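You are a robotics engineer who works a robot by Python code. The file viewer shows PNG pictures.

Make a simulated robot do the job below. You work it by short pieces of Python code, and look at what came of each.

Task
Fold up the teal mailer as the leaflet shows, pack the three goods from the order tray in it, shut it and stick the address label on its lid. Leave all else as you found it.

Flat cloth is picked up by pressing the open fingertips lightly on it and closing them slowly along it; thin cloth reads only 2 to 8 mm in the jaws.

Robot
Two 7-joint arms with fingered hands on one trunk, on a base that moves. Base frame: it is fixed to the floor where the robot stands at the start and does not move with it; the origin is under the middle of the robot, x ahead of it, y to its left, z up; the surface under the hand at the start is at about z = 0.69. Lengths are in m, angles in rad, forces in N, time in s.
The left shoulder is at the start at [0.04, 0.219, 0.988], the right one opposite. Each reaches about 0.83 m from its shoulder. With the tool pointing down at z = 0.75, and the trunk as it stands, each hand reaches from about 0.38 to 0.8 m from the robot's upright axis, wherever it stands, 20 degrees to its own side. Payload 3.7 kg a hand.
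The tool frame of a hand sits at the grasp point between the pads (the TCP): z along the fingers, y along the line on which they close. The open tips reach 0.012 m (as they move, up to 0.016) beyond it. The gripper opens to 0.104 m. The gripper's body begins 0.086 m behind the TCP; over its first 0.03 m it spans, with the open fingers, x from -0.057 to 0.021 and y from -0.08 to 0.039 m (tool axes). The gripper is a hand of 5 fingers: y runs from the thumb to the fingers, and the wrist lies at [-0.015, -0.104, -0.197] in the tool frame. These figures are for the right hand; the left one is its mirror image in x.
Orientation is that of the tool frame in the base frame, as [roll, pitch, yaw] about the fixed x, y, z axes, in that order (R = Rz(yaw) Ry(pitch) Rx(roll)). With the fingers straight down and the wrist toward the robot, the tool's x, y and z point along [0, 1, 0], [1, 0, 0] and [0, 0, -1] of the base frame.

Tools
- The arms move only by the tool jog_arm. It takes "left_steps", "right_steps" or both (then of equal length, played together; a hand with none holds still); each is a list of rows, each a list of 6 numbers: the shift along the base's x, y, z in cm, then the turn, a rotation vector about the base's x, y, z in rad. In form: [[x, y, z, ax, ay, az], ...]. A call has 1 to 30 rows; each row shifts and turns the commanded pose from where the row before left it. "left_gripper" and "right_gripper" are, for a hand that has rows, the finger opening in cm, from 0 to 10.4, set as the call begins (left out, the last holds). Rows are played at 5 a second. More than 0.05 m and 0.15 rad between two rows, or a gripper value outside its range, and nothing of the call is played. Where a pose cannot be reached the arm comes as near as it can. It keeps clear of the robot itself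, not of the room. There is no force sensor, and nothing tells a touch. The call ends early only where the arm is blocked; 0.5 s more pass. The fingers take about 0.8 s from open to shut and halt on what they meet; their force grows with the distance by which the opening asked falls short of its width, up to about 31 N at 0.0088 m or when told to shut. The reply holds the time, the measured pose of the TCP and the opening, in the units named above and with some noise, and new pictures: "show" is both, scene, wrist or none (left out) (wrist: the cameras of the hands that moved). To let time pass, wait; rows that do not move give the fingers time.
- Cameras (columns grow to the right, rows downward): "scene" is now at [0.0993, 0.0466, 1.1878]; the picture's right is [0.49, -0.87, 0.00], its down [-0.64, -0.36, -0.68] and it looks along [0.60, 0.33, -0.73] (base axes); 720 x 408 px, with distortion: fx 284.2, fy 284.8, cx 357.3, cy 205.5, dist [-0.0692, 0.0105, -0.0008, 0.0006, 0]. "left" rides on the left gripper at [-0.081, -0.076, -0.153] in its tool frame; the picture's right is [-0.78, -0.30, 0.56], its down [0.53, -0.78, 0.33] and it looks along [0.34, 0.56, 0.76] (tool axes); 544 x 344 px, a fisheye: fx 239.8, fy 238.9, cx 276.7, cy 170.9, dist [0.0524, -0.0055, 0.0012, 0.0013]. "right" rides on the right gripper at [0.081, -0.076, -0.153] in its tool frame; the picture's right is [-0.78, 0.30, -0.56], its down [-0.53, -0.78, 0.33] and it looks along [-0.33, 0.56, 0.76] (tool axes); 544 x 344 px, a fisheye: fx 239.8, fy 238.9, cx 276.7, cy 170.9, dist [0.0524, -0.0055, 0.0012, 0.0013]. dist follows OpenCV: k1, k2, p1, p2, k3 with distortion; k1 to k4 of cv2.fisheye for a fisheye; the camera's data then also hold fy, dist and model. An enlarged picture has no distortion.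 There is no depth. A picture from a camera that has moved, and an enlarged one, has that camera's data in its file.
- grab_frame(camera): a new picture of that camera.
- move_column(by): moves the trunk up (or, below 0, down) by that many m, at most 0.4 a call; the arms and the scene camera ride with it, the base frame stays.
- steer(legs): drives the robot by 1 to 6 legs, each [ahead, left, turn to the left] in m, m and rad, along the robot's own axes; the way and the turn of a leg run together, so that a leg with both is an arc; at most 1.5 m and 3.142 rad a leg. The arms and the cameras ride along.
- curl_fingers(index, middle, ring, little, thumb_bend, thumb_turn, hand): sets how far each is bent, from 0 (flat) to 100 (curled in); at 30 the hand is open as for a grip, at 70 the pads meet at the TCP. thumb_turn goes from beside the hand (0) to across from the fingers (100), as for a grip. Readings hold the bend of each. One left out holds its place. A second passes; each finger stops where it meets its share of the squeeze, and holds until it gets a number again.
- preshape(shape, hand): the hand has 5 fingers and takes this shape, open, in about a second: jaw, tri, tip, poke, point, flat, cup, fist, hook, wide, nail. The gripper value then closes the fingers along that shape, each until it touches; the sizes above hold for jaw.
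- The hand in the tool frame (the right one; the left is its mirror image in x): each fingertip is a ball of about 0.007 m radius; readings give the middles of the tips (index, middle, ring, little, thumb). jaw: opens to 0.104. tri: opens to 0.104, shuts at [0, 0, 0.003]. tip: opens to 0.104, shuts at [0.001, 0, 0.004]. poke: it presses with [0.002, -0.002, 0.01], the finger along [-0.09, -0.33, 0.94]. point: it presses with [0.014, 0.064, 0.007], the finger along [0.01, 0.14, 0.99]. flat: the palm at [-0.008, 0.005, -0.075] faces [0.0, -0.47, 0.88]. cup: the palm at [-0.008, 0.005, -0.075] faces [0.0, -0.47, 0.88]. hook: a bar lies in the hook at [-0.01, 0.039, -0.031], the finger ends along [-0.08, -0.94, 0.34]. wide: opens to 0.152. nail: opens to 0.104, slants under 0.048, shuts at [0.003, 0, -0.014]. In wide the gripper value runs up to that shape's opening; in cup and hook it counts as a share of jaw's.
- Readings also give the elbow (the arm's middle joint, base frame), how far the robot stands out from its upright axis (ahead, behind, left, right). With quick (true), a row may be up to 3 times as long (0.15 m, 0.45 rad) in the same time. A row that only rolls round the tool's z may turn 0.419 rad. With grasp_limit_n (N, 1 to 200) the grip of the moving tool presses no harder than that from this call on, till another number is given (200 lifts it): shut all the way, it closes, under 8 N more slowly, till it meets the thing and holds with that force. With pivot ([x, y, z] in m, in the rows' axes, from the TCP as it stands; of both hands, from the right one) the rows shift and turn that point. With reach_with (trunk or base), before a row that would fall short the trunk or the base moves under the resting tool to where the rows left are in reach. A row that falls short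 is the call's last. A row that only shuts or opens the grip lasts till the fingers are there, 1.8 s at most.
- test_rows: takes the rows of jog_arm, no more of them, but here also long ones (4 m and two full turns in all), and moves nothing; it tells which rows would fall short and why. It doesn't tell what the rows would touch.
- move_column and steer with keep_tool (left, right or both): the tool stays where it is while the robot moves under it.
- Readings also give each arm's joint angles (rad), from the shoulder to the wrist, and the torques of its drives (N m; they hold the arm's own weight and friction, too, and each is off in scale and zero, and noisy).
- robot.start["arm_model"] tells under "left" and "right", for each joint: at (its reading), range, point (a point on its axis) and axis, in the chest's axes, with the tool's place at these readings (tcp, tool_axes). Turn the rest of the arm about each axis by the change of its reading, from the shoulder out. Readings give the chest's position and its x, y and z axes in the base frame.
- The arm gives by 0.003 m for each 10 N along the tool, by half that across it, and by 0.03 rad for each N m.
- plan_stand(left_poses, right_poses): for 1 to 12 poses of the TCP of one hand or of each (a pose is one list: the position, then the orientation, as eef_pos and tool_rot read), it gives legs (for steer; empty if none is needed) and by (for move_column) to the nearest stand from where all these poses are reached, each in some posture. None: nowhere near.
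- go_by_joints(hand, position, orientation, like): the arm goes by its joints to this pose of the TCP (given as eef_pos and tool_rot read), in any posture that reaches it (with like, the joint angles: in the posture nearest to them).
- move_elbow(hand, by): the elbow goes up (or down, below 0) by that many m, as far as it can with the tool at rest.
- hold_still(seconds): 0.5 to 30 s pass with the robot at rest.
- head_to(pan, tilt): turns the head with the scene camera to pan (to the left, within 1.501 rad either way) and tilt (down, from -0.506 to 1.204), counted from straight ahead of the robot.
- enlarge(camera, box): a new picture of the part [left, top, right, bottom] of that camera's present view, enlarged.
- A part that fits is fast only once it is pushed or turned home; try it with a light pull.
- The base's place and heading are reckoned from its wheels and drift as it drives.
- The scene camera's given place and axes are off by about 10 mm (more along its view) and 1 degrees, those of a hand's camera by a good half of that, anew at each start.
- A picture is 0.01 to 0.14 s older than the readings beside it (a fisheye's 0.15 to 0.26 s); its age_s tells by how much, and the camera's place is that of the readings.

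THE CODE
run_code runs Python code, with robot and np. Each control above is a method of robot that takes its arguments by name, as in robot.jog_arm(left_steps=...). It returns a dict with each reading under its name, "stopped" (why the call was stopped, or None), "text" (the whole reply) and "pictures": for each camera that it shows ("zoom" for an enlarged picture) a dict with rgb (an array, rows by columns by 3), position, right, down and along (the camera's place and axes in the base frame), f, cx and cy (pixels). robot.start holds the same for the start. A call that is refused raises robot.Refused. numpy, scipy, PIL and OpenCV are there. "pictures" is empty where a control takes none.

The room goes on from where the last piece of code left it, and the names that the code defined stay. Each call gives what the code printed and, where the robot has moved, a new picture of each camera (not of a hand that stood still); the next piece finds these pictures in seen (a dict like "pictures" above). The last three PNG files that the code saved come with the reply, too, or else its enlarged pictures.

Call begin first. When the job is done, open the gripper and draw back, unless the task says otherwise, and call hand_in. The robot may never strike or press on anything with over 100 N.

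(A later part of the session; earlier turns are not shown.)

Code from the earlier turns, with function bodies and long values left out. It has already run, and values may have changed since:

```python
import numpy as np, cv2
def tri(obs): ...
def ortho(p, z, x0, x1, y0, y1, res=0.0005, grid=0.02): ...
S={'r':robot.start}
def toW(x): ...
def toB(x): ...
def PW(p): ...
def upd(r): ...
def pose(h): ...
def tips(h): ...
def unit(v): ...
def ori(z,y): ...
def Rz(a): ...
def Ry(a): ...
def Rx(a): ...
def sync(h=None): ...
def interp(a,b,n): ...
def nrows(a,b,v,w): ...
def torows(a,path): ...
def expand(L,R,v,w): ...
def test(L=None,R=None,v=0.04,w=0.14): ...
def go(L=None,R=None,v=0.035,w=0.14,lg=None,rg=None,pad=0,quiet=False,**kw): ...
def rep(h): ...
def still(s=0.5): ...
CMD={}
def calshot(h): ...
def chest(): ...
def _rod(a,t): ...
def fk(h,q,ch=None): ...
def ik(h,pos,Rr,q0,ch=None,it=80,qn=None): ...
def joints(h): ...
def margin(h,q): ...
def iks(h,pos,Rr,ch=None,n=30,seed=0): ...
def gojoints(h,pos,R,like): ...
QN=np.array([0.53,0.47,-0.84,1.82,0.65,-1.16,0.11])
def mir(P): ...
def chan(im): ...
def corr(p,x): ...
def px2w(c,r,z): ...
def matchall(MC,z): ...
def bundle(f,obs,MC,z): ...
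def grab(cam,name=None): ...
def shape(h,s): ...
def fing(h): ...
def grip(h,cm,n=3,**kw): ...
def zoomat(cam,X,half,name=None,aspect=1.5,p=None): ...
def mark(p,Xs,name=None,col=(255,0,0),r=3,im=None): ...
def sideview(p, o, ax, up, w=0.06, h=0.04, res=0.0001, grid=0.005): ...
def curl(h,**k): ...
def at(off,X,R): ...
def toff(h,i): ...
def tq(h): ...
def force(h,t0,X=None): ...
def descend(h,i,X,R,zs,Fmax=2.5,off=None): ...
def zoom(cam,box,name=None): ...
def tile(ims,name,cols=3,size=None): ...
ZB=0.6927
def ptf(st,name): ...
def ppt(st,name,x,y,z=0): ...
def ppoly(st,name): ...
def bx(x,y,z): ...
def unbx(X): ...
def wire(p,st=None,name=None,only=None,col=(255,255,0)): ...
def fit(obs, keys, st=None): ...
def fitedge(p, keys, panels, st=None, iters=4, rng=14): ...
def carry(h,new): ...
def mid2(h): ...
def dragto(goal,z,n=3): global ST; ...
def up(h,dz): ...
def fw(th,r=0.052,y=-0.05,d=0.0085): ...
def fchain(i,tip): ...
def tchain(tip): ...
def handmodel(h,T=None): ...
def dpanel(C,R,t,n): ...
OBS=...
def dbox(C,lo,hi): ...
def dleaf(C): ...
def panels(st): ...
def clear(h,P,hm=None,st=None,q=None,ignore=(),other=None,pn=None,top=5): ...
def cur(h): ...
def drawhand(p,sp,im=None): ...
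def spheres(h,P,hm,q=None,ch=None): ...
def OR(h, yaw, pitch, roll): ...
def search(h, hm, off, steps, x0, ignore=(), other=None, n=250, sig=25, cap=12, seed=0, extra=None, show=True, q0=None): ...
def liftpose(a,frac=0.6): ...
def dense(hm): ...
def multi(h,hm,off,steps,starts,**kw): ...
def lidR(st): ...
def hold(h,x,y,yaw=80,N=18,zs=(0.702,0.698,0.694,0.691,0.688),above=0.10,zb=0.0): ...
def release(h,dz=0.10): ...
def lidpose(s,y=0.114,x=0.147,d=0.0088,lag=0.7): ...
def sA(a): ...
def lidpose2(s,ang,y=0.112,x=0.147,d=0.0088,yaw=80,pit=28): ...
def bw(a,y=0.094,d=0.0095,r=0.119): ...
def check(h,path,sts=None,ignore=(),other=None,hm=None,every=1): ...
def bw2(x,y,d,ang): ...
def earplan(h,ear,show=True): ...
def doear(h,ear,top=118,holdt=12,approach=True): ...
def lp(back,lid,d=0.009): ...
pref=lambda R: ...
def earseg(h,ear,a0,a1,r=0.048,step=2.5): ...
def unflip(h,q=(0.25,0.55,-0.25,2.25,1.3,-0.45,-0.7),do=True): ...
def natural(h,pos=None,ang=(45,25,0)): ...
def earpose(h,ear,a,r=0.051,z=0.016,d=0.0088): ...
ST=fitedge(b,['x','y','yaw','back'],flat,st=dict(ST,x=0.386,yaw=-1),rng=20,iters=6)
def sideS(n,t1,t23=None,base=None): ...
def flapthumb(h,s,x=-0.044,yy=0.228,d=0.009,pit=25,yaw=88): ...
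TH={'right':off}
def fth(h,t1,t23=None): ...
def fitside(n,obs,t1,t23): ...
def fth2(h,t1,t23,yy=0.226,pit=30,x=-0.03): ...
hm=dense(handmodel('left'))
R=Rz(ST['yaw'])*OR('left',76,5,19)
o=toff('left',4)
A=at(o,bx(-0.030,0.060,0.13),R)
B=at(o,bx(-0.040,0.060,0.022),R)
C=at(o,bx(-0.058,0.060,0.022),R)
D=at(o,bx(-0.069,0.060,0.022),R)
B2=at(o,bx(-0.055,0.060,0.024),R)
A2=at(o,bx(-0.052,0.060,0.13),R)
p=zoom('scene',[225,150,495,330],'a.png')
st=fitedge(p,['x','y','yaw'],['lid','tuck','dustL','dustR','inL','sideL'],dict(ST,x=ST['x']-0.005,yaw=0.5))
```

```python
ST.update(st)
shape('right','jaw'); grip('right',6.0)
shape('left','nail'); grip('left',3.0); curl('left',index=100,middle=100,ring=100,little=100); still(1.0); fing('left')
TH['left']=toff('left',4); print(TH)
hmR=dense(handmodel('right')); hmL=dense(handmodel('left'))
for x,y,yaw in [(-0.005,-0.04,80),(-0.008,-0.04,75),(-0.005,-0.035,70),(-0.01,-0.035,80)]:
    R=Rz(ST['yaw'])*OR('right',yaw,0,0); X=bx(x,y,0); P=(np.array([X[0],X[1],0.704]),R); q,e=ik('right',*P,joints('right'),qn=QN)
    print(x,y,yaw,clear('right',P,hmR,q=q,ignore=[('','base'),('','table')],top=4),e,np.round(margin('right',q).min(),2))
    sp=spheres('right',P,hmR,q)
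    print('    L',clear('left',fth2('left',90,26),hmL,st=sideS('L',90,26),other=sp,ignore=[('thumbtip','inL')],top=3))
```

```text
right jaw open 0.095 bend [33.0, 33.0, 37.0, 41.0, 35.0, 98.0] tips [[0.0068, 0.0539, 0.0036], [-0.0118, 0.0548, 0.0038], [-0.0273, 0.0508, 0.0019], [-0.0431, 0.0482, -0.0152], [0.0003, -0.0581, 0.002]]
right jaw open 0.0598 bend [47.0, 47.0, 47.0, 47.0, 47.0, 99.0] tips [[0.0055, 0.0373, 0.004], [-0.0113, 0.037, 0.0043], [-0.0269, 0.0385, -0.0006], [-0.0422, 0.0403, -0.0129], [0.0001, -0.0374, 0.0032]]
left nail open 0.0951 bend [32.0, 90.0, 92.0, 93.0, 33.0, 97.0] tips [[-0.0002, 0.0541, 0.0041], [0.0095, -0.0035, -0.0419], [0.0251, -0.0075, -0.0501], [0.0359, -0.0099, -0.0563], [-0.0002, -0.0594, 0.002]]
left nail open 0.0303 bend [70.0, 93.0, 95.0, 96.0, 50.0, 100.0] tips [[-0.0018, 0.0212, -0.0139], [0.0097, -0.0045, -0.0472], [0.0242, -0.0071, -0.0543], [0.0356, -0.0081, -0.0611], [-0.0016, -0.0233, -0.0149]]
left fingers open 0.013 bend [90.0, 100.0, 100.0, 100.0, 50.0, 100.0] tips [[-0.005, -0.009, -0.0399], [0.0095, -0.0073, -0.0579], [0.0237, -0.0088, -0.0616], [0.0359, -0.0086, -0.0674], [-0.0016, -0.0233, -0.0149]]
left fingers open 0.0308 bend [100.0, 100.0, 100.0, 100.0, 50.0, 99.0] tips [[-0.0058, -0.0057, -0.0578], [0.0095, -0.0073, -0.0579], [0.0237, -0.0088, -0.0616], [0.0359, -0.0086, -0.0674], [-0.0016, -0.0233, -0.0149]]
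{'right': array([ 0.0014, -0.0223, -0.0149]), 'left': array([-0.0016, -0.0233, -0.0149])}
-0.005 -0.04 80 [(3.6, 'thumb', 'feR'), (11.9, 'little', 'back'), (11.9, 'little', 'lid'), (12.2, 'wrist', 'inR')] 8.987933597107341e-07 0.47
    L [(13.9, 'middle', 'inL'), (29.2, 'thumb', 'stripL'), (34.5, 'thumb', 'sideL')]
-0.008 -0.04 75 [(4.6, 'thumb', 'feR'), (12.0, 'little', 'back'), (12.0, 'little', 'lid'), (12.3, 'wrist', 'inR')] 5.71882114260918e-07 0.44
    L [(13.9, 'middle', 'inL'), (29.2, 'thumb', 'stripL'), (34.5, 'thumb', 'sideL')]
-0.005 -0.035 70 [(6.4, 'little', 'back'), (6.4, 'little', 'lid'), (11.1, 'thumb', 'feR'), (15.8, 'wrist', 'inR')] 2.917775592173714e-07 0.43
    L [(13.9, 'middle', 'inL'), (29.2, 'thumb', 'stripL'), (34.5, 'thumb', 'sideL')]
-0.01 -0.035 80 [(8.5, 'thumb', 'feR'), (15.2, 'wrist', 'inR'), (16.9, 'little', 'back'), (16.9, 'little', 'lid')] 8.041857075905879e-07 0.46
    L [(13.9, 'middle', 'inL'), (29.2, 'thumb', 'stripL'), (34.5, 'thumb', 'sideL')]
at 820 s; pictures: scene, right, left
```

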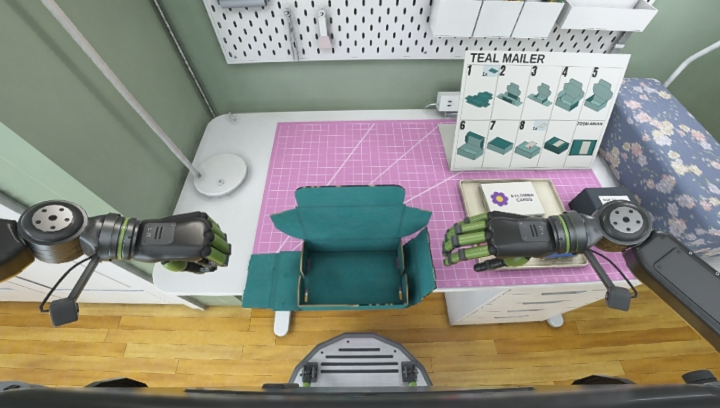

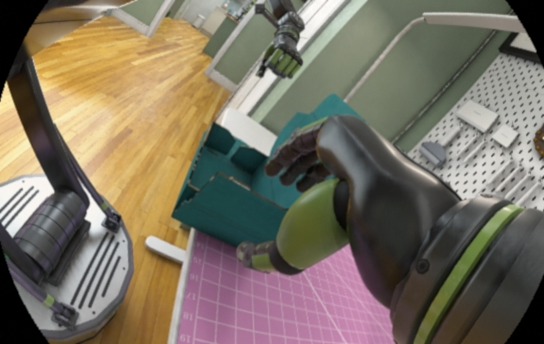

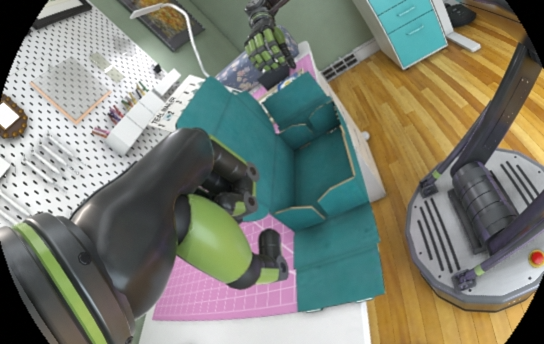

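```python
R=Rz(ST['yaw'])*OR('right',78,0,0); X=bx(-0.008,-0.028,0)
A=(CMD['right'][0]+[0,0,0.03],CMD['right'][1]); B=(np.array([X[0]-0.005,X[1],ZB+0.16]),R); C=(np.array([X[0],X[1],0.704]),R)
check('right',[A]+interp(A,B,4)+interp(B,C,4),other=cur('left'))
go(R=[A,B])
t0R=hold('right',-0.008,-0.028,78,18,above=0.10)
path=[fth('left',t,0.3*t) for t in (0,4,8,12,20,30,40,50,60,70,80,90)]
A=(path[0][0]+[-0.02,0.04,-0.012],path[0][1]); B=(path[0][0]+[0,0,-0.006],path[0][1]); A0=(A[0]+[0,0.0,0.08],A[1])
check('left',[A0,A,B]+path,[ST]*3+[sideS('L',t,0.3*t) for t in (0,4,8,12,20,30,40,50,60,70,80,90)],ignore=[('thumbtip','inL')],other=cur('right'))
print(path[0][0]+path[0][1].apply(TH['left']))
```

```text
0 [(62.2, 'middletip', 'inR'), (64.4, 'littletip', 'dustR'), (85.2, 'littletip', 'lid')] 0.0 mg 0.34 j4 2.18
1 [(43.3, 'thumbtip', 'inR'), (46.0, 'littletip', 'dustR'), (48.6, 'littletip', 'lid')] 0.0 mg 0.21 j4 2.3
2 [(21.6, 'thumbtip', 'inR'), (33.1, 'little', 'tuck'), (33.7, 'littletip', 'lid')] 0.0 mg 0.13 j4 2.38
3 [(27.5, 'little', 'tuck'), (28.2, 'littletip', 'lid'), (40.7, 'thumbtip', 'inR')] 0.0 mg 0.12 j4 2.39
4 [(21.7, 'little', 'tuck'), (22.1, 'little', 'lid'), (72.6, 'thumb', 'inR')] 0.0 mg 0.17 j4 2.34
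5 [(19.7, 'little', 'lid'), (20.9, 'palm', 'tuck'), (53.5, 'palm', 'dustR')] 0.0 mg 0.22 j4 2.29
6 [(17.7, 'little', 'lid'), (24.3, 'palm', 'tuck'), (35.1, 'palm', 'dustR')] 0.0 mg 0.29 j4 2.22
7 [(15.7, 'little', 'lid'), (17.4, 'littletip', 'back'), (17.6, 'thumb', 'feR')] 0.0 mg 0.37 j4 2.14
8 [(-1.5, 'middletip', 'base'), (0.2, 'middletip', 'table'), (13.7, 'little', 'back')] 0.0 mg 0.46 j4 2.05
right pos [ 0.3714 -0.014   0.8525] err mm [ 4.2  2.8 -0.2] rot err [-0.004 -0.004 -0.003] open 0.0595
hold right 0.698 [-1.7 -2.6 21.3] [3.1 2.5 8.2]
0 [(58.4, 'thumb', 'table'), (64.2, 'thumb', 'inL'), (99.7, 'thumbtip', 'stripL')] 0.0 mg 0.2 j4 1.91
1 [(3.9, 'middle', 'inL'), (12.4, 'ring', 'table'), (49.8, 'index', 'stripL')] 0.0 mg 0.28 j4 1.67
2 [(6.6, 'middle', 'inL'), (11.1, 'middle', 'table'), (17.7, 'middle', 'stripL')] 0.0 mg 0.39 j4 1.72
3 [(7.3, 'thumb', 'inL'), (13.6, 'thumbtip', 'table'), (22.4, 'middle', 'stripL')] 0.0 mg 0.38 j4 1.74
4 [(8.9, 'thumb', 'inL'), (13.7, 'thumbtip', 'table'), (27.2, 'middle', 'stripL')] 0.0 mg 0.37 j4 1.77
5 [(10.5, 'thumb', 'inL'), (13.9, 'thumb', 'table'), (31.9, 'middle', 'stripL')] 0.0 mg 0.35 j4 1.79
6 [(12.1, 'thumb', 'inL'), (13.2, 'thumb', 'table'), (36.4, 'middle', 'stripL')] 0.0 mg 0.34 j4 1.8
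7 [(11.5, 'middle', 'inL'), (22.8, 'thumb', 'table'), (42.8, 'thumbtip', 'stripL')] 0.0 mg 0.32 j4 1.83
8 [(8.4, 'middle', 'inL'), (42.8, 'thumb', 'table'), (42.8, 'thumbtip', 'stripL')] 0.0 mg 0.3 j4 1.89
9 [(6.2, 'middle', 'inL'), (42.8, 'thumbtip', 'stripL'), (48.8, 'thumbtip', 'sideL')] 0.0 mg 0.33 j4 1.97
10 [(5.6, 'middle', 'inL'), (42.8, 'thumbtip', 'stripL'), (46.8, 'little', 'dustL')] 0.0 mg 0.38 j4 2.04
11 [(6.7, 'middle', 'inL'), (42.8, 'thumbtip', 'stripL'), (45.0, 'little', 'dustL')] 0.0 mg 0.42 j4 2.1
12 [(9.2, 'middle', 'inL'), (41.2, 'thumbtip', 'stripL'), (45.2, 'little', 'dustL')] 0.0 mg 0.37 j4 2.14
13 [(12.4, 'middle', 'inL'), (36.1, 'thumb', 'stripL'), (41.5, 'thumb', 'sideL')] 0.0 mg 0.34 j4 2.17
14 [(15.7, 'middle', 'inL'), (30.3, 'thumb', 'stripL'), (35.7, 'thumb', 'sideL')] 0.0 mg 0.33 j4 2.19
[0.3329 0.2387 0.6837]
at 827 s; pictures: scene, right
```

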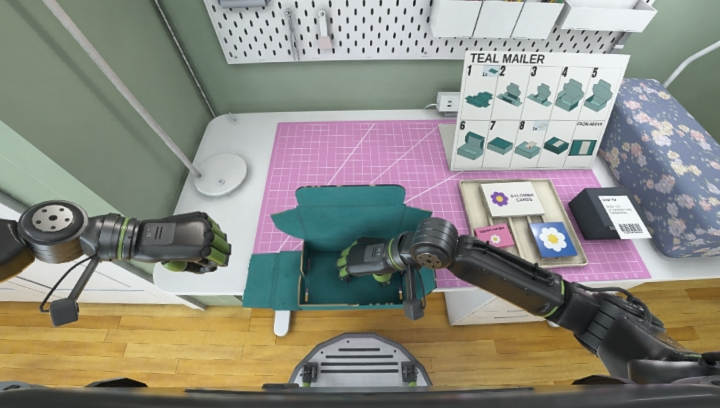

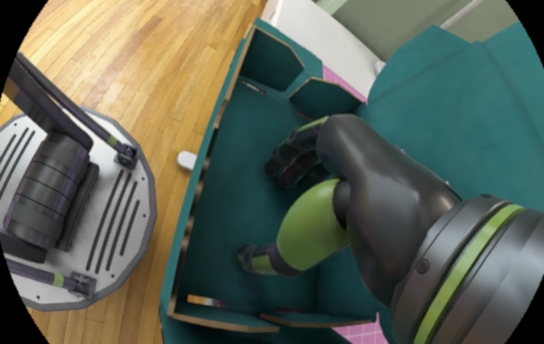

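```python
OBS['table']=([0.344,-0.95,0.66],[0.98,0.5,0.692])
def fthL(t1,t23): return flapthumb('left',sideS('L',t1,t23),x=min(-0.03,-0.050+max(0,t1-8)*0.001),pit=25+min(t1,30)/6)
P0=fthL(0,0); A=(P0[0]+[-0.005,0.04,-0.004],P0[1]); B=(P0[0]+[0,0,-0.004],P0[1]); A0=(A[0]+[0,0.0,0.08],A[1])
check('left',interp(CMD['left'],A0,2)+interp(A0,A,2)+[B],ignore=[('thumbtip','inL')],other=cur('right'))
go(L=[A0,A],v=0.02); go(L=B,v=0.01)
print(tips('left')[4],unbx(tips('left')[4]))
pl=grab('left'); z=zoomat('left',tips('left')[4],60,'a.png',p=pl); z=zoom('scene',[215,230,330,320],'b.png')
```

```text
0 [(95.0, 'little', 'dustL'), (105.9, 'wrist', 'closet'), (106.2, 'thumb', 'table')] 0.0 mg 0.24 j4 2.1
1 [(55.6, 'thumb', 'table'), (68.6, 'thumb', 'inL'), (97.3, 'wrist', 'closet')] 0.0 mg 0.21 j4 1.91
2 [(22.2, 'thumb', 'table'), (45.0, 'thumb', 'inL'), (75.7, 'middle', 'stripL')] 0.0 mg 0.25 j4 1.8
3 [(11.8, 'middle', 'inL'), (13.4, 'middle', 'table'), (52.0, 'index', 'stripL')] 0.0 mg 0.28 j4 1.67
4 [(8.6, 'middle', 'inL'), (9.6, 'thumbtip', 'table'), (19.2, 'middle', 'stripL')] 0.0 mg 0.37 j4 1.74
left pos [0.3262 0.25   0.6763] err mm [ 1.4 -1.3  0.3] rot err [-0.001  0.001  0.005] open 0.0308
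left pos [0.3302 0.2113 0.6781] err mm [ 0.4 -0.   2.1] rot err [-0.001  0.001  0.005] open 0.0308
[0.3272 0.2386 0.6817] [-0.0497  0.228  -0.011 ]
at 831 s; pictures: scene, left, a.png, b.png
```

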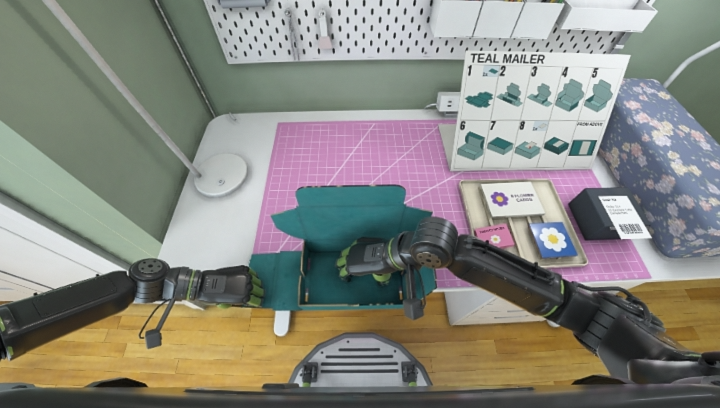

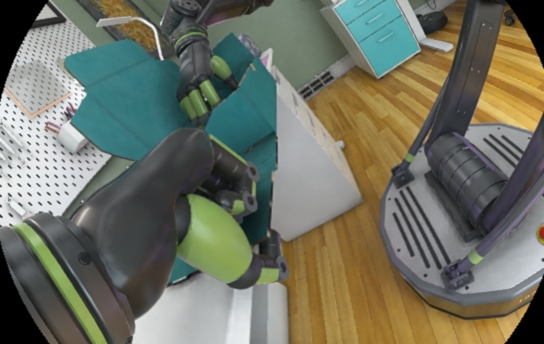

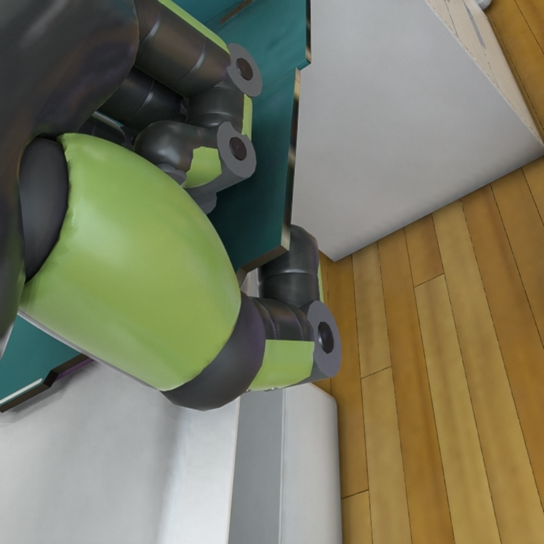

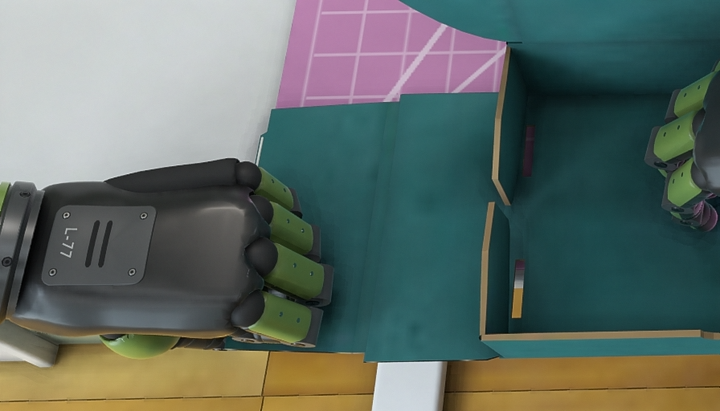

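```python
t0L=tq('left')
go(L=[fthL(t,0.35*t) for t in (0,4,8,12,16,20,25,30,35)],v=0.008)
print(force('left',t0L),unbx(tips('left')[4]))
pl=grab('left'); z=zoomat('left',tips('left')[4],70,'a.png',p=pl); p=zoom('scene',[215,200,380,320],'b.png')
wire(p,sideS('L',35,12),'c.png',only=['sideL','inL','base'])
```

```text
left pos [0.3524 0.1869 0.7652] err mm [ 2.3 -1.8  2.1] rot err [-0.003 -0.007  0.001] open 0.0314
[-1.0054  1.4085 -0.8016] [-0.0283  0.2043  0.073 ]
at 835 s; pictures: scene, left, a.png, b.png, c.png
```

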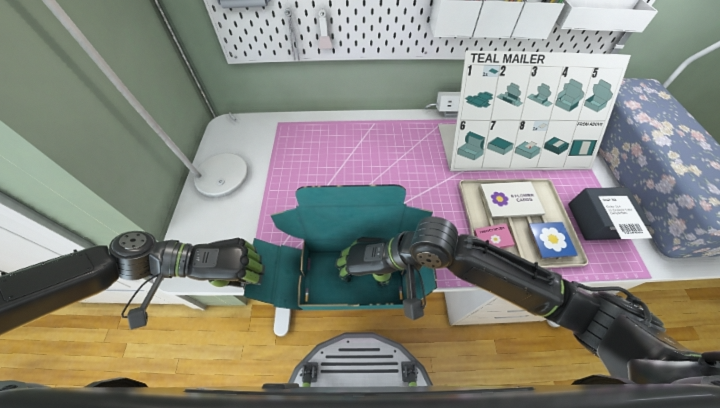

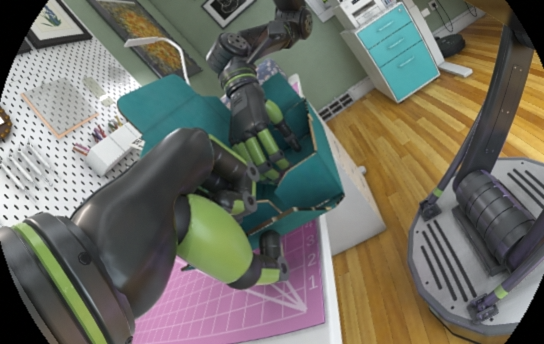

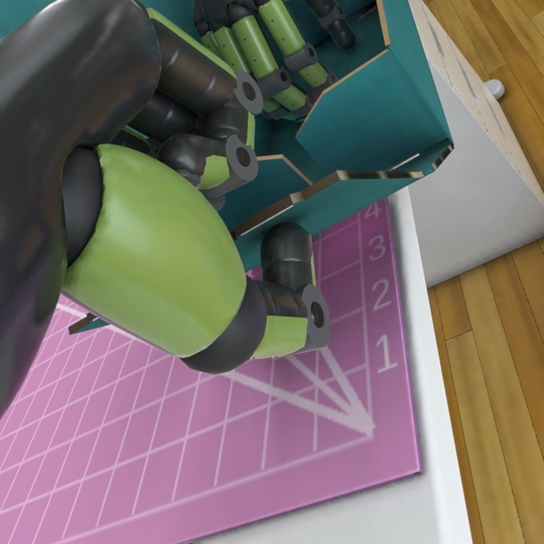

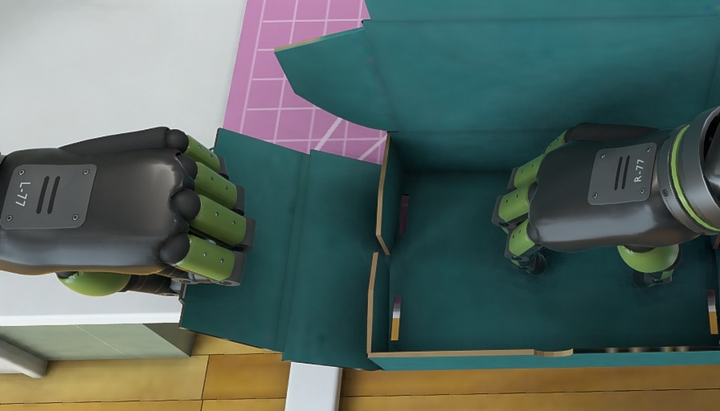

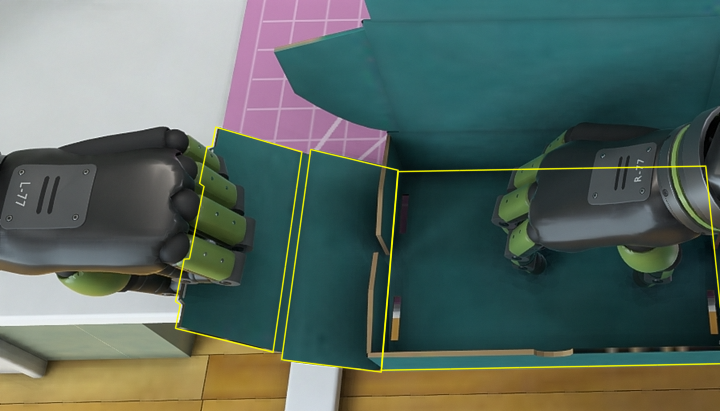

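```python
go(L=[fth2('left',t,np.interp(t,[35,90],[12,26])) for t in (40,46,52,58,64,70)],v=0.008)
print(force('left',t0L),unbx(tips('left')[4]))
p=zoom('scene',[215,200,380,320],'b.png')
wire(p,sideS('L',70,21),'c.png',only=['sideL','inL','base'])
```

```text
left pos [0.3526 0.1216 0.8069] err mm [ 1.6 -0.4  0.8] rot err [-0.003 -0.005  0.   ] open 0.0314
[-2.0355  5.6209  1.5077] [-0.029   0.139   0.1147]
at 839 s; pictures: scene, left, b.png, c.png
```

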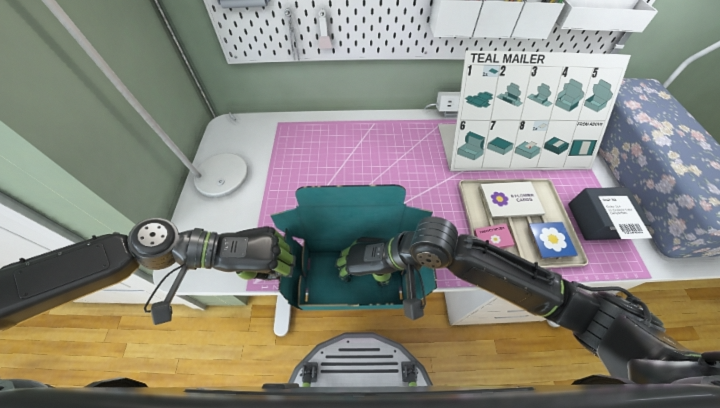

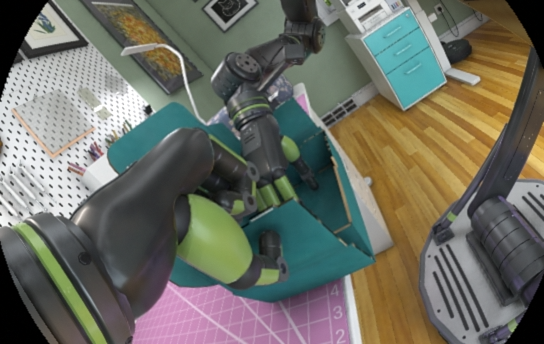

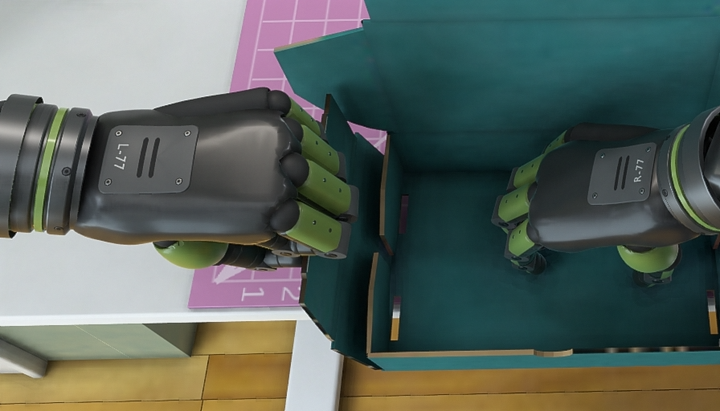

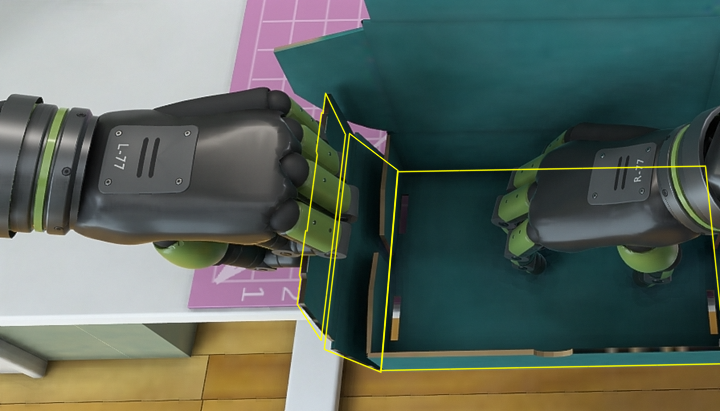

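```python
go(L=[fth2('left',t,np.interp(t,[35,90],[12,26])) for t in (76,82,87,90)],v=0.008)
print(force('left',t0L),unbx(tips('left')[4]))
p=zoom('scene',[215,200,380,320],'b.png')
wire(p,sideS('L',90,26),'c.png',only=['sideL','inL','base'])
hmL=dense(handmodel('left')); oth=cur('right'); q=joints('left')
for t23 in (26,40,55,70,85,100):
    for pit in (30,20,10,0,-10):
        P=fth2('left',90,t23,yy=0.224,pit=pit,x=-0.022); qq,e=ik('left',*P,q,qn=q)
        print(t23,pit,clear('left',P,hmL,st=sideS('L',90,t23),q=qq,other=oth,ignore=[('thumbtip','inL')],top=3),round(margin('left',qq).min(),2))
    print('   right vs flap',clear('right',pose('right'),hmR,st=sideS('L',90,t23),ignore=[('','base'),('','table')],top=2))
```

```text
left pos [0.3526 0.0737 0.8101] err mm [ 1.1 -2.6  1.3] rot err [-0.001 -0.002 -0.001] open 0.0313
[-3.5516 11.6526  2.5836] [-0.0295  0.0912  0.118 ]
26 30 [(12.4, 'middle', 'inL'), (27.8, 'thumb', 'stripL'), (32.5, 'palm', 'tuck')] 0.36
26 20 [(9.2, 'middle', 'inL'), (32.0, 'palm', 'tuck'), (32.1, 'palm', 'lid')] 0.29
26 10 [(6.6, 'middle', 'inL'), (31.4, 'palm', 'lid'), (31.4, 'palm', 'tuck')] 0.25
26 0 [(4.1, 'middle', 'inL'), (30.9, 'palm', 'lid'), (30.9, 'palm', 'tuck')] 0.23
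26 -10 [(2.2, 'middle', 'inL'), (30.3, 'palm', 'lid'), (30.3, 'palm', 'tuck')] 0.23
   right vs flap [(10.4, 'little', 'lid'), (10.6, 'little', 'back')]
40 30 [(11.6, 'thumb', 'inL'), (21.2, 'thumb', 'stripL'), (26.8, 'thumb', 'sideL')] 0.37
40 20 [(13.7, 'middle', 'inL'), (25.9, 'thumb', 'stripL'), (31.3, 'thumb', 'sideL')] 0.3
40 10 [(10.3, 'middle', 'inL'), (30.6, 'thumb', 'stripL'), (31.3, 'palm', 'tuck')] 0.26
40 0 [(7.5, 'middle', 'inL'), (28.3, 'middle', 'otherhand'), (30.8, 'palm', 'lid')] 0.24
40 -10 [(5.0, 'middle', 'inL'), (21.7, 'middle', 'otherhand'), (30.2, 'palm', 'lid')] 0.25
   right vs flap [(10.4, 'little', 'lid'), (10.6, 'little', 'back')]
55 30 [(5.0, 'thumb', 'inL'), (15.0, 'thumb', 'stripL'), (20.9, 'thumb', 'sideL')] 0.38
55 20 [(9.5, 'thumb', 'inL'), (19.0, 'thumb', 'stripL'), (24.8, 'thumb', 'sideL')] 0.32
55 10 [(13.6, 'thumb', 'inL'), (23.0, 'middle', 'otherhand'), (23.6, 'thumb', 'stripL')] 0.28
55 0 [(11.9, 'middle', 'inL'), (15.2, 'middle', 'otherhand'), (28.3, 'thumb', 'stripL')] 0.26
55 -10 [(8.7, 'middle', 'inL'), (8.8, 'middle', 'otherhand'), (30.1, 'palm', 'lid')] 0.27
   right vs flap [(10.4, 'little', 'lid'), (10.6, 'little', 'back')]
70 30 [(-2.0, 'thumb', 'inL'), (10.7, 'thumb', 'stripL'), (16.6, 'thumb', 'sideL')] 0.41
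70 20 [(2.7, 'thumb', 'inL'), (13.3, 'thumb', 'stripL'), (18.3, 'middle', 'otherhand')] 0.34
70 10 [(7.3, 'thumb', 'inL'), (10.2, 'middle', 'otherhand'), (16.9, 'thumb', 'stripL')] 0.3
70 0 [(2.8, 'middle', 'otherhand'), (11.6, 'thumb', 'inL'), (21.3, 'thumb', 'stripL')] 0.29
70 -10 [(-3.5, 'middle', 'otherhand'), (13.5, 'middle', 'inL'), (25.9, 'thumb', 'stripL')] 0.3
   right vs flap [(10.4, 'little', 'lid'), (10.6, 'little', 'back')]
85 30 [(-9.0, 'thumb', 'inL'), (7.5, 'thumb', 'stripL'), (13.5, 'thumb', 'sideL')] 0.44
85 20 [(-4.4, 'thumb', 'inL'), (7.0, 'middle', 'otherhand'), (10.0, 'thumb', 'stripL')] 0.37
85 10 [(-0.5, 'middle', 'otherhand'), (0.4, 'thumb', 'inL'), (11.8, 'thumb', 'stripL')] 0.33
85 0 [(-6.6, 'middle', 'otherhand'), (5.0, 'thumb', 'inL'), (15.0, 'thumb', 'stripL')] 0.32
85 -10 [(-14.2, 'middle', 'otherhand'), (9.5, 'thumb', 'inL'), (19.1, 'thumb', 'stripL')] 0.33
   right vs flap [(10.3, 'index', 'inL'), (10.4, 'little', 'lid')]
100 30 [(-10.1, 'thumb', 'inL'), (1.3, 'thumb', 'stripL'), (6.3, 'middle', 'otherhand')] 0.47
100 20 [(-9.8, 'thumb', 'inL'), (-2.0, 'middle', 'otherhand'), (5.6, 'thumb', 'stripL')] 0.4
100 10 [(-10.4, 'middle', 'otherhand'), (-6.7, 'thumb', 'inL'), (8.8, 'thumb', 'stripL')] 0.36
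100 0 [(-18.3, 'middle', 'otherhand'), (-2.0, 'thumb', 'inL'), (10.7, 'thumb', 'stripL')] 0.34
100 -10 [(-19.5, 'middle', 'otherhand'), (2.7, 'thumb', 'inL'), (13.3, 'thumb', 'stripL')] 0.36
   right vs flap [(3.6, 'index', 'inL'), (10.4, 'little', 'lid')]
at 840 s; pictures: scene, left, b.png, c.png
```

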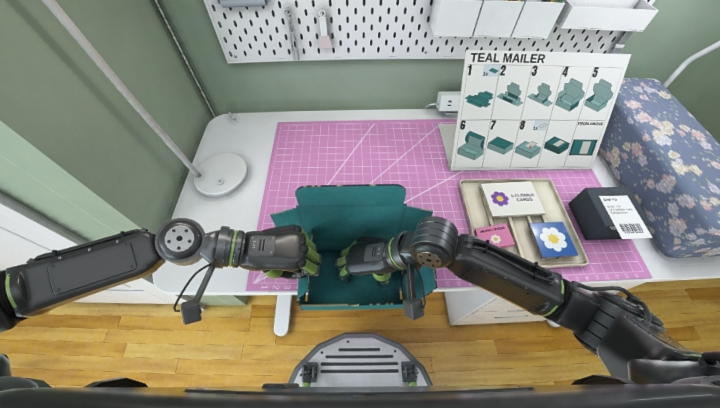

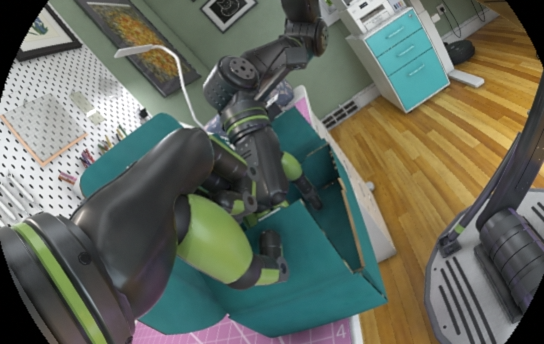

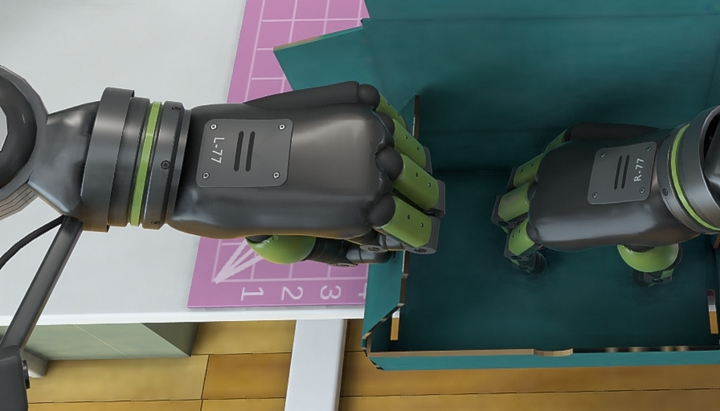

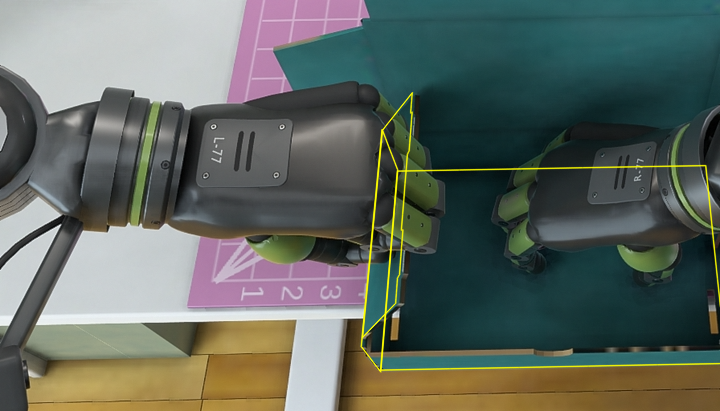

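```python
seq=[(35,28),(45,24),(55,20),(63,17),(72,14)]
go(L=[fth2('left',90,t,yy=0.225,pit=pt,x=-0.028) for t,pt in seq],v=0.006)
print(force('left',t0L),unbx(tips('left')[4]))
still(15); print(force('left',t0L))
p=zoom('scene',[215,200,380,320],'b.png')
wire(p,sideS('L',90,72),'c.png',only=['sideL','inL','base'])
pl=grab('left'); z=zoomat('left',bx(-0.05,0.09,0.06),70,'a.png',p=pl)
```

```text
left pos [0.3555 0.0451 0.7772] err mm [ 1.6 -1.2  1.3] rot err [-0.    -0.004  0.006] open 0.0307
[-4.4356 14.7246  6.1914] [-0.0268  0.0603  0.0946]
[-3.9207 13.9541  5.438 ]
at 858 s; pictures: scene, left, b.png, c.png, a.png
```

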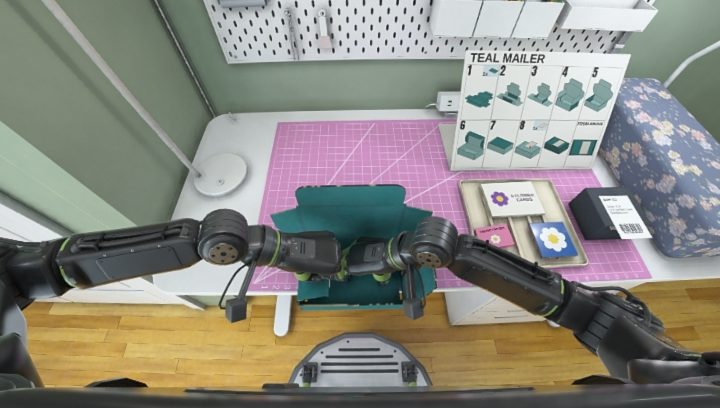

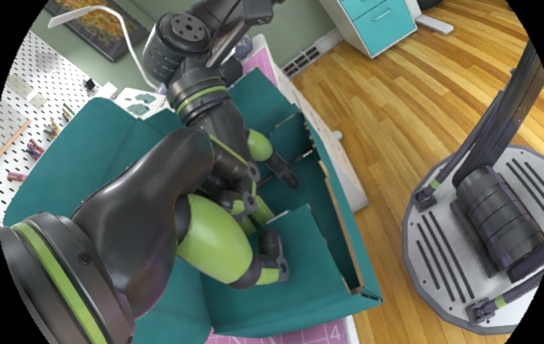

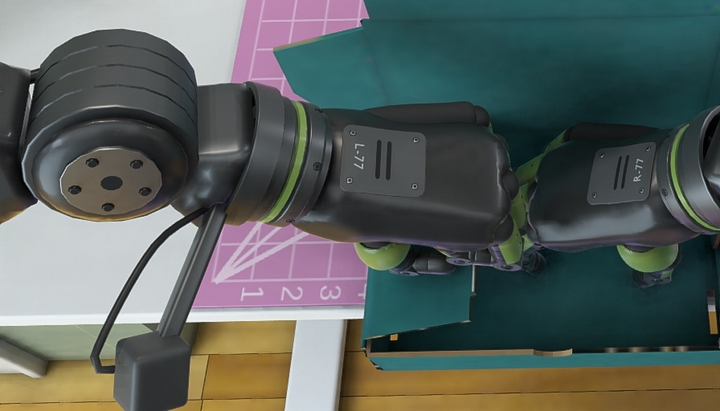

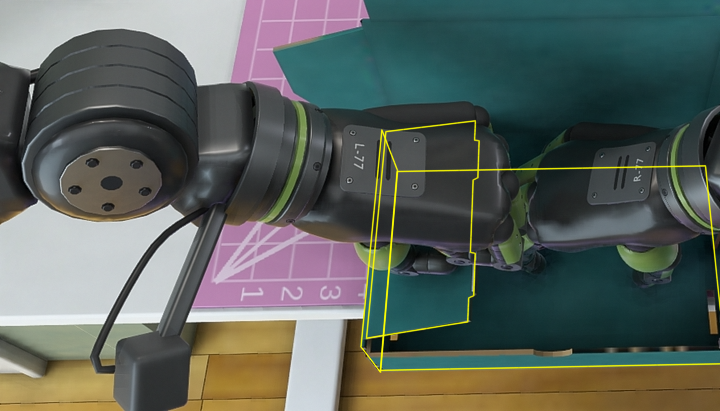

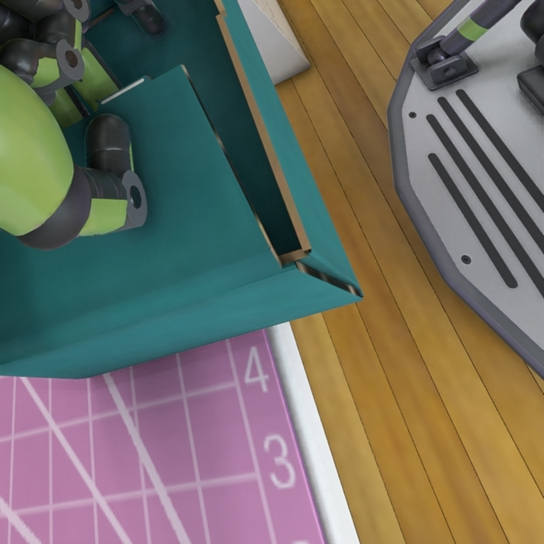

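```python
seq=[(90,60,18),(86,52,22),(80,48,25),(74,45,28),(68,42,30),(62,38,30)]
go(L=[fth2('left',t1,t,yy=0.225,pit=pt,x=-0.028) for t1,t,pt in seq],v=0.01)
P=CMD['left']; go(L=[(P[0]+[0,0.02,0.02],P[1]),(P[0]+[0,0.07,0.06],P[1])],v=0.02)
p=zoom('scene',[240,190,400,320],'a.png')
pl=grab('left'); z=zoomat('left',bx(-0.03,0.11,0.06),70,'b.png',p=pl)
wire(p,sideS('L',72,48),'c.png',only=['sideL','inL','base'])
```

```text
left pos [0.3536 0.1202 0.8019] err mm [ 0.7 -2.3 -0.3] rot err [-0.003 -0.005  0.002] open 0.031
left pos [0.3535 0.1915 0.8615] err mm [ 0.6 -1.  -0.7] rot err [-0.003 -0.005  0.002] open 0.031
at 862 s; pictures: scene, left, a.png, b.png, c.png
```

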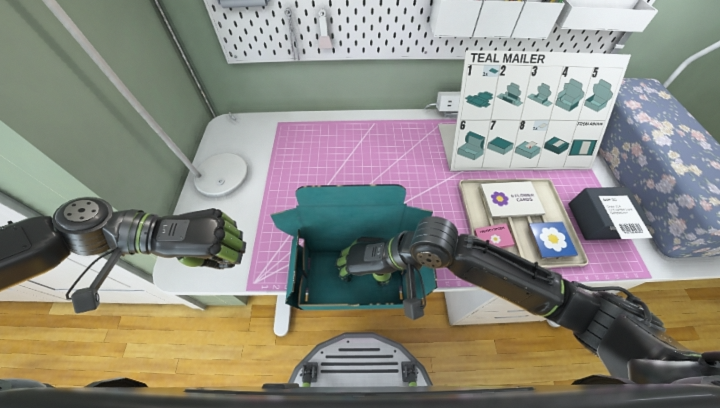

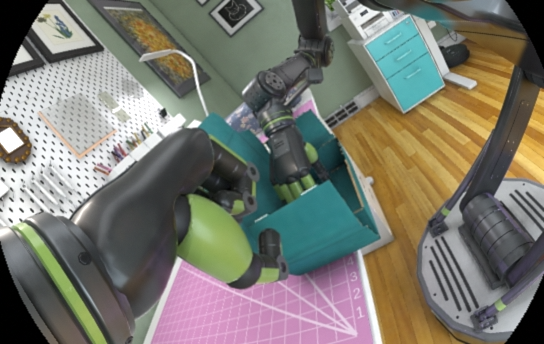

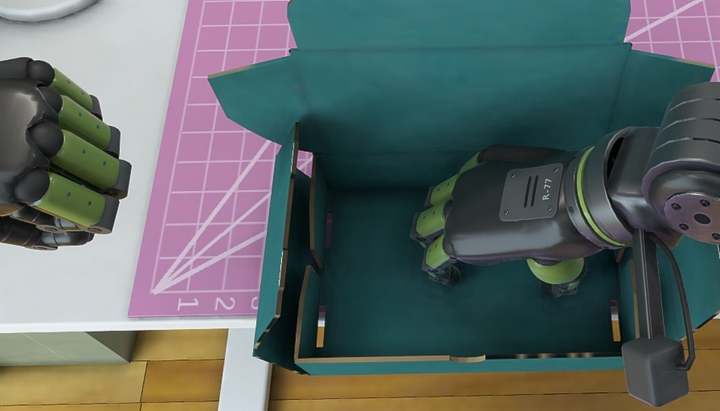

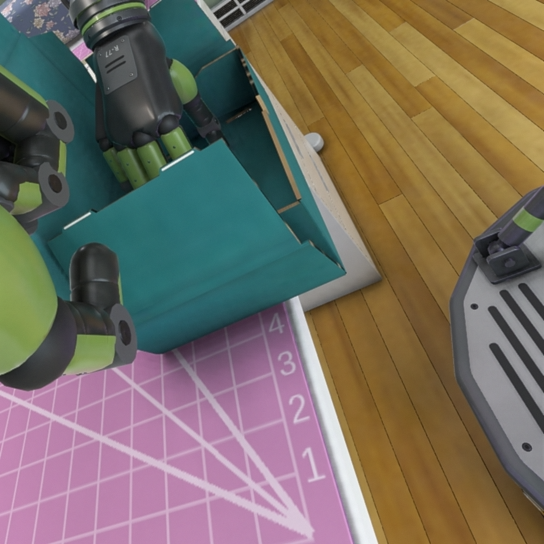

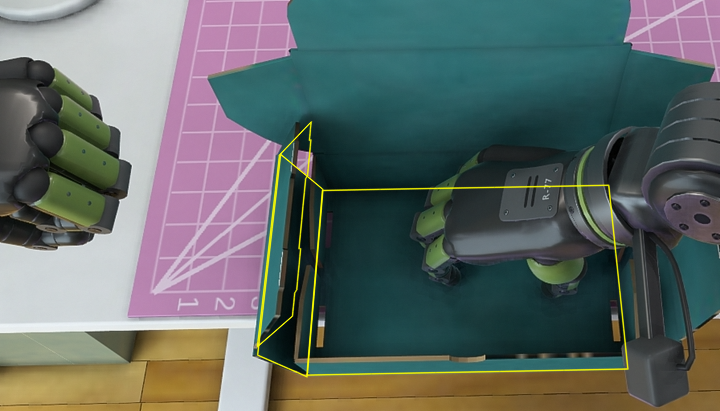

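```python
v=fitside('L',[(p,(297,123),'inL',0.061,0.239),(p,(276,318),'inL',-0.061,0.239),(p,(254,355),'sideL',-0.0675,0.1715),(z,(222,139),'inL',-0.061,0.239)],70,42)
ST.update(sideS('L',*v))
shape('left','jaw'); grip('left',4.8)
JO=np.array([[0.006,0.059,0.003],[-0.011,0.059,0.004],[-0.028,0.06,0],[-0.043,0.057,-0.019],[0,-0.06,0.002]]); JS=np.array([[0.006,0.007,0.004],[-0.011,0.007,0.004],[-0.027,0.008,0],[-0.042,0.01,-0.012],[0,-0.008,0.003]])
def jawtips(h,cm):
    T=JS+(JO-JS)*cm/10.4; T=T.copy()
    if h=='left': T[:,0]*=-1
    return T
def rollpose(h,t1,t23,r,pit,cm,x=-0.010,d=0.0085,yaw=90,roll=0):
    sg=1 if h=='left' else -1; n='L' if sg>0 else 'R'; T=jawtips(h,cm)
    return at((T[0]+T[1])/2,ppt(sideS(n,t1,t23),'in'+n,x,sg*(0.1775+r),-d),Rz(ST['yaw'])*OR(h,yaw,pit,roll))
IGN=lambda n:[(f+'tip','in'+n) for f in ('index','middle','ring')]
oth=cur('right'); q=joints('left')
plan=[(70,42,.053,40,4.8),(80,46,.053,36,4.8),(90,55,.052,30,4.8),(90,72,.051,22,4.8),(90,90,.05,14,4.8),(90,110,.048,6,4.8),(90,125,.047,2,4.8),(90,140,.046,0,3.8),(90,155,.045,0,2.8),(90,168,.044,0,1.8),(90,180,.043,0,0.8)]
for t1,t23,r,pit,cm in plan:
    P=rollpose('left',t1,t23,r,pit,cm); q,e=ik('left',*P,q,qn=q)
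    print(t1,t23,clear('left',P,dense(handmodel('left',jawtips('left',cm))),st=sideS('L',t1,t23),q=q,other=oth,ignore=IGN('L'),top=4),round(margin('left',q).min(),2),round(q[5],2))
```

```text
[68.2 47.4] [1.2 1.3 1.7 1.3]
left jaw open 0.0945 bend [33.0, 36.0, 35.0, 42.0, 31.0, 99.0] tips [[-0.0069, 0.0548, 0.0032], [0.0107, 0.0515, 0.0041], [0.0292, 0.0517, 0.0023], [0.0438, 0.0445, -0.0133], [-0.0005, -0.0575, 0.0017]]
left jaw open 0.0472 bend [52.0, 52.0, 51.0, 51.0, 53.0, 100.0] tips [[-0.0054, 0.0312, 0.004], [0.0111, 0.0317, 0.0038], [0.0272, 0.0315, 0.0005], [0.0417, 0.0336, -0.0125], [0.0, -0.0315, 0.0034]]
70 42 [(5.2, 'middle', 'inL'), (28.3, 'little', 'dustL'), (30.7, 'thumbtip', 'stripL'), (32.9, 'thumbtip', 'sideL')] 0.16 -0.85
80 46 [(7.6, 'middle', 'inL'), (21.4, 'thumbtip', 'stripL'), (22.9, 'thumbtip', 'sideL'), (26.7, 'palm', 'dustL')] 0.3 -0.73
90 55 [(9.9, 'thumbtip', 'stripL'), (10.1, 'thumbtip', 'inL'), (10.1, 'thumbtip', 'sideL'), (18.7, 'thumbtip', 'feL')] 0.47 -0.6
90 72 [(2.7, 'thumbtip', 'sideL'), (2.7, 'thumbtip', 'stripL'), (4.6, 'thumbtip', 'inL'), (11.8, 'thumbtip', 'feL')] 0.42 -0.55
90 90 [(-1.4, 'thumbtip', 'sideL'), (-1.3, 'thumbtip', 'stripL'), (4.2, 'thumbtip', 'inL'), (4.6, 'thumbtip', 'feL')] 0.38 -0.59
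90 110 [(0.6, 'thumbtip', 'feL'), (1.2, 'thumbtip', 'sideL'), (5.8, 'thumbtip', 'stripL'), (7.0, 'middle', 'otherhand')] 0.36 -0.7
90 125 [(4.2, 'thumbtip', 'feL'), (5.4, 'middle', 'otherhand'), (5.7, 'thumbtip', 'sideL'), (13.1, 'thumbtip', 'beL')] 0.37 -0.76
90 140 [(1.3, 'thumbtip', 'feL'), (2.7, 'thumbtip', 'sideL'), (6.7, 'middle', 'otherhand'), (11.5, 'thumbtip', 'beL')] 0.38 -0.78
90 155 [(0.5, 'thumbtip', 'feL'), (1.9, 'thumbtip', 'sideL'), (9.0, 'littletip', 'inL'), (10.8, 'middle', 'otherhand')] 0.4 -0.76
90 168 [(-0.3, 'thumbtip', 'feL'), (1.0, 'thumbtip', 'sideL'), (5.6, 'littletip', 'inL'), (10.8, 'thumbtip', 'beL')] 0.41 -0.75
90 180 [(-1.3, 'thumbtip', 'feL'), (0.0, 'thumbtip', 'sideL'), (2.6, 'littletip', 'inL'), (8.1, 'ringtip', 'beL')] 0.42 -0.74
at 865 s; pictures: scene, left
```

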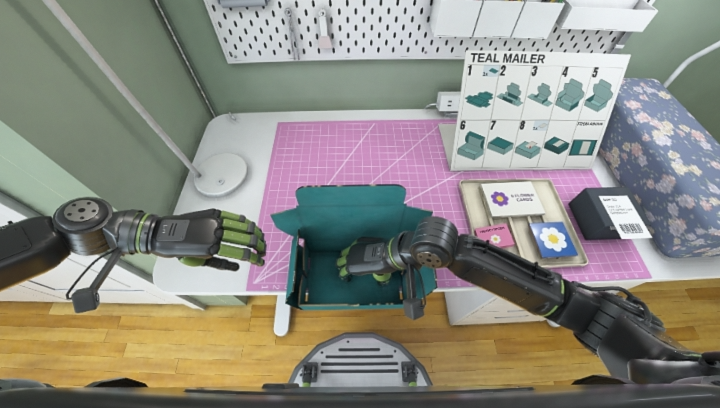

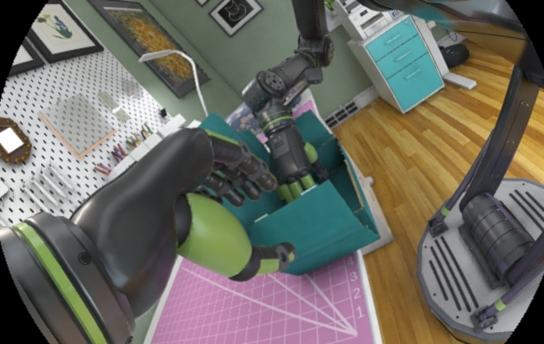

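```python
go(R=([CMD['right'][0][0],CMD['right'][0][1],0.715],CMD['right'][1]),v=0.008,quiet=True); grip('right',4.6)
t0R=hold('right',-0.008,-0.042,78,18,above=0.025)
grip('left',5.2)
plan=[(68,45,.053,36,5.2),(80,48,.053,33,5.2),(90,55,.052,28,5.2),(90,72,.051,20,5.2),(90,90,.05,12,5.2)]
P0=rollpose('left',68,45,.053,36,5.2,d=0.025); path=[P0]+[rollpose('left',*x) for x in plan]
check('left',path,[ST]+[sideS('L',*x[:2]) for x in plan],ignore=IGN('L'),other=cur('right'))
go(L=P0,v=0.02); still(); t0L=tq('left')
go(L=path[1:],v=0.006,w=0.06)
print(force('left',t0L),unbx(tips('left')))
p=zoom('scene',[240,190,400,320],'a.png')
pl=grab('left'); z=zoomat('left',bx(-0.03,0.09,0.06),80,'b.png',p=pl)
wire(p,sideS('L',90,90),'c.png',only=['sideL','inL','base'])
```

```text
right jaw open 0.0463 bend [52.0, 52.0, 52.0, 52.0, 51.0, 100.0] tips [[0.0058, 0.0293, 0.0035], [-0.0104, 0.0299, 0.0039], [-0.0272, 0.03, 0.0], [-0.0422, 0.0338, -0.012], [0.0002, -0.031, 0.0028]]
hold right 0.698 [-1.2 -3.4 21.2] [ 1.5  3.1 10.1]
left jaw open 0.0505 bend [50.0, 50.0, 50.0, 50.0, 51.0, 100.0] tips [[-0.0054, 0.0328, 0.0051], [0.0104, 0.0328, 0.0039], [0.0269, 0.0343, 0.0002], [0.0417, 0.0356, -0.0113], [-0.0002, -0.0335, 0.0027]]
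0 [(23.7, 'middle', 'inL'), (29.4, 'little', 'dustL'), (48.8, 'indextip', 'stripL')] 0.0 mg 0.2 j4 1.93
1 [(4.7, 'middle', 'inL'), (28.4, 'little', 'dustL'), (35.3, 'thumbtip', 'stripL')] 0.0 mg 0.23 j4 1.93
2 [(7.5, 'middle', 'inL'), (24.1, 'thumbtip', 'stripL'), (25.2, 'thumbtip', 'sideL')] 0.0 mg 0.38 j4 2.0
3 [(10.1, 'middle', 'inL'), (13.5, 'thumbtip', 'sideL'), (13.5, 'thumbtip', 'stripL')] 0.0 mg 0.45 j4 2.06
4 [(6.5, 'thumbtip', 'sideL'), (6.5, 'thumbtip', 'stripL'), (8.6, 'thumbtip', 'inL')] 0.0 mg 0.4 j4 2.12
5 [(2.4, 'thumbtip', 'sideL'), (2.4, 'thumbtip', 'stripL'), (7.4, 'thumbtip', 'inL')] 0.0 mg 0.36 j4 2.15
left pos [0.367  0.1708 0.8009] err mm [ 1.8 -2.9  0.7] rot err [-0.003  0.001 -0.002] open 0.0505
left pos [0.3678 0.0967 0.7663] err mm [ 1.5 -0.6  0.2] rot err [-0.004 -0.     0.002] open 0.0521
[-2.6842  9.7215  6.7131] [[-0.0163  0.0524  0.0756]
 [-0.      0.0512  0.076 ]
 [ 0.016   0.0521  0.0807]
 [ 0.0308  0.0533  0.0922]
 [-0.0112  0.1177  0.0639]]
at 879 s; pictures: scene, right, left, a.png, b.png, c.png
```

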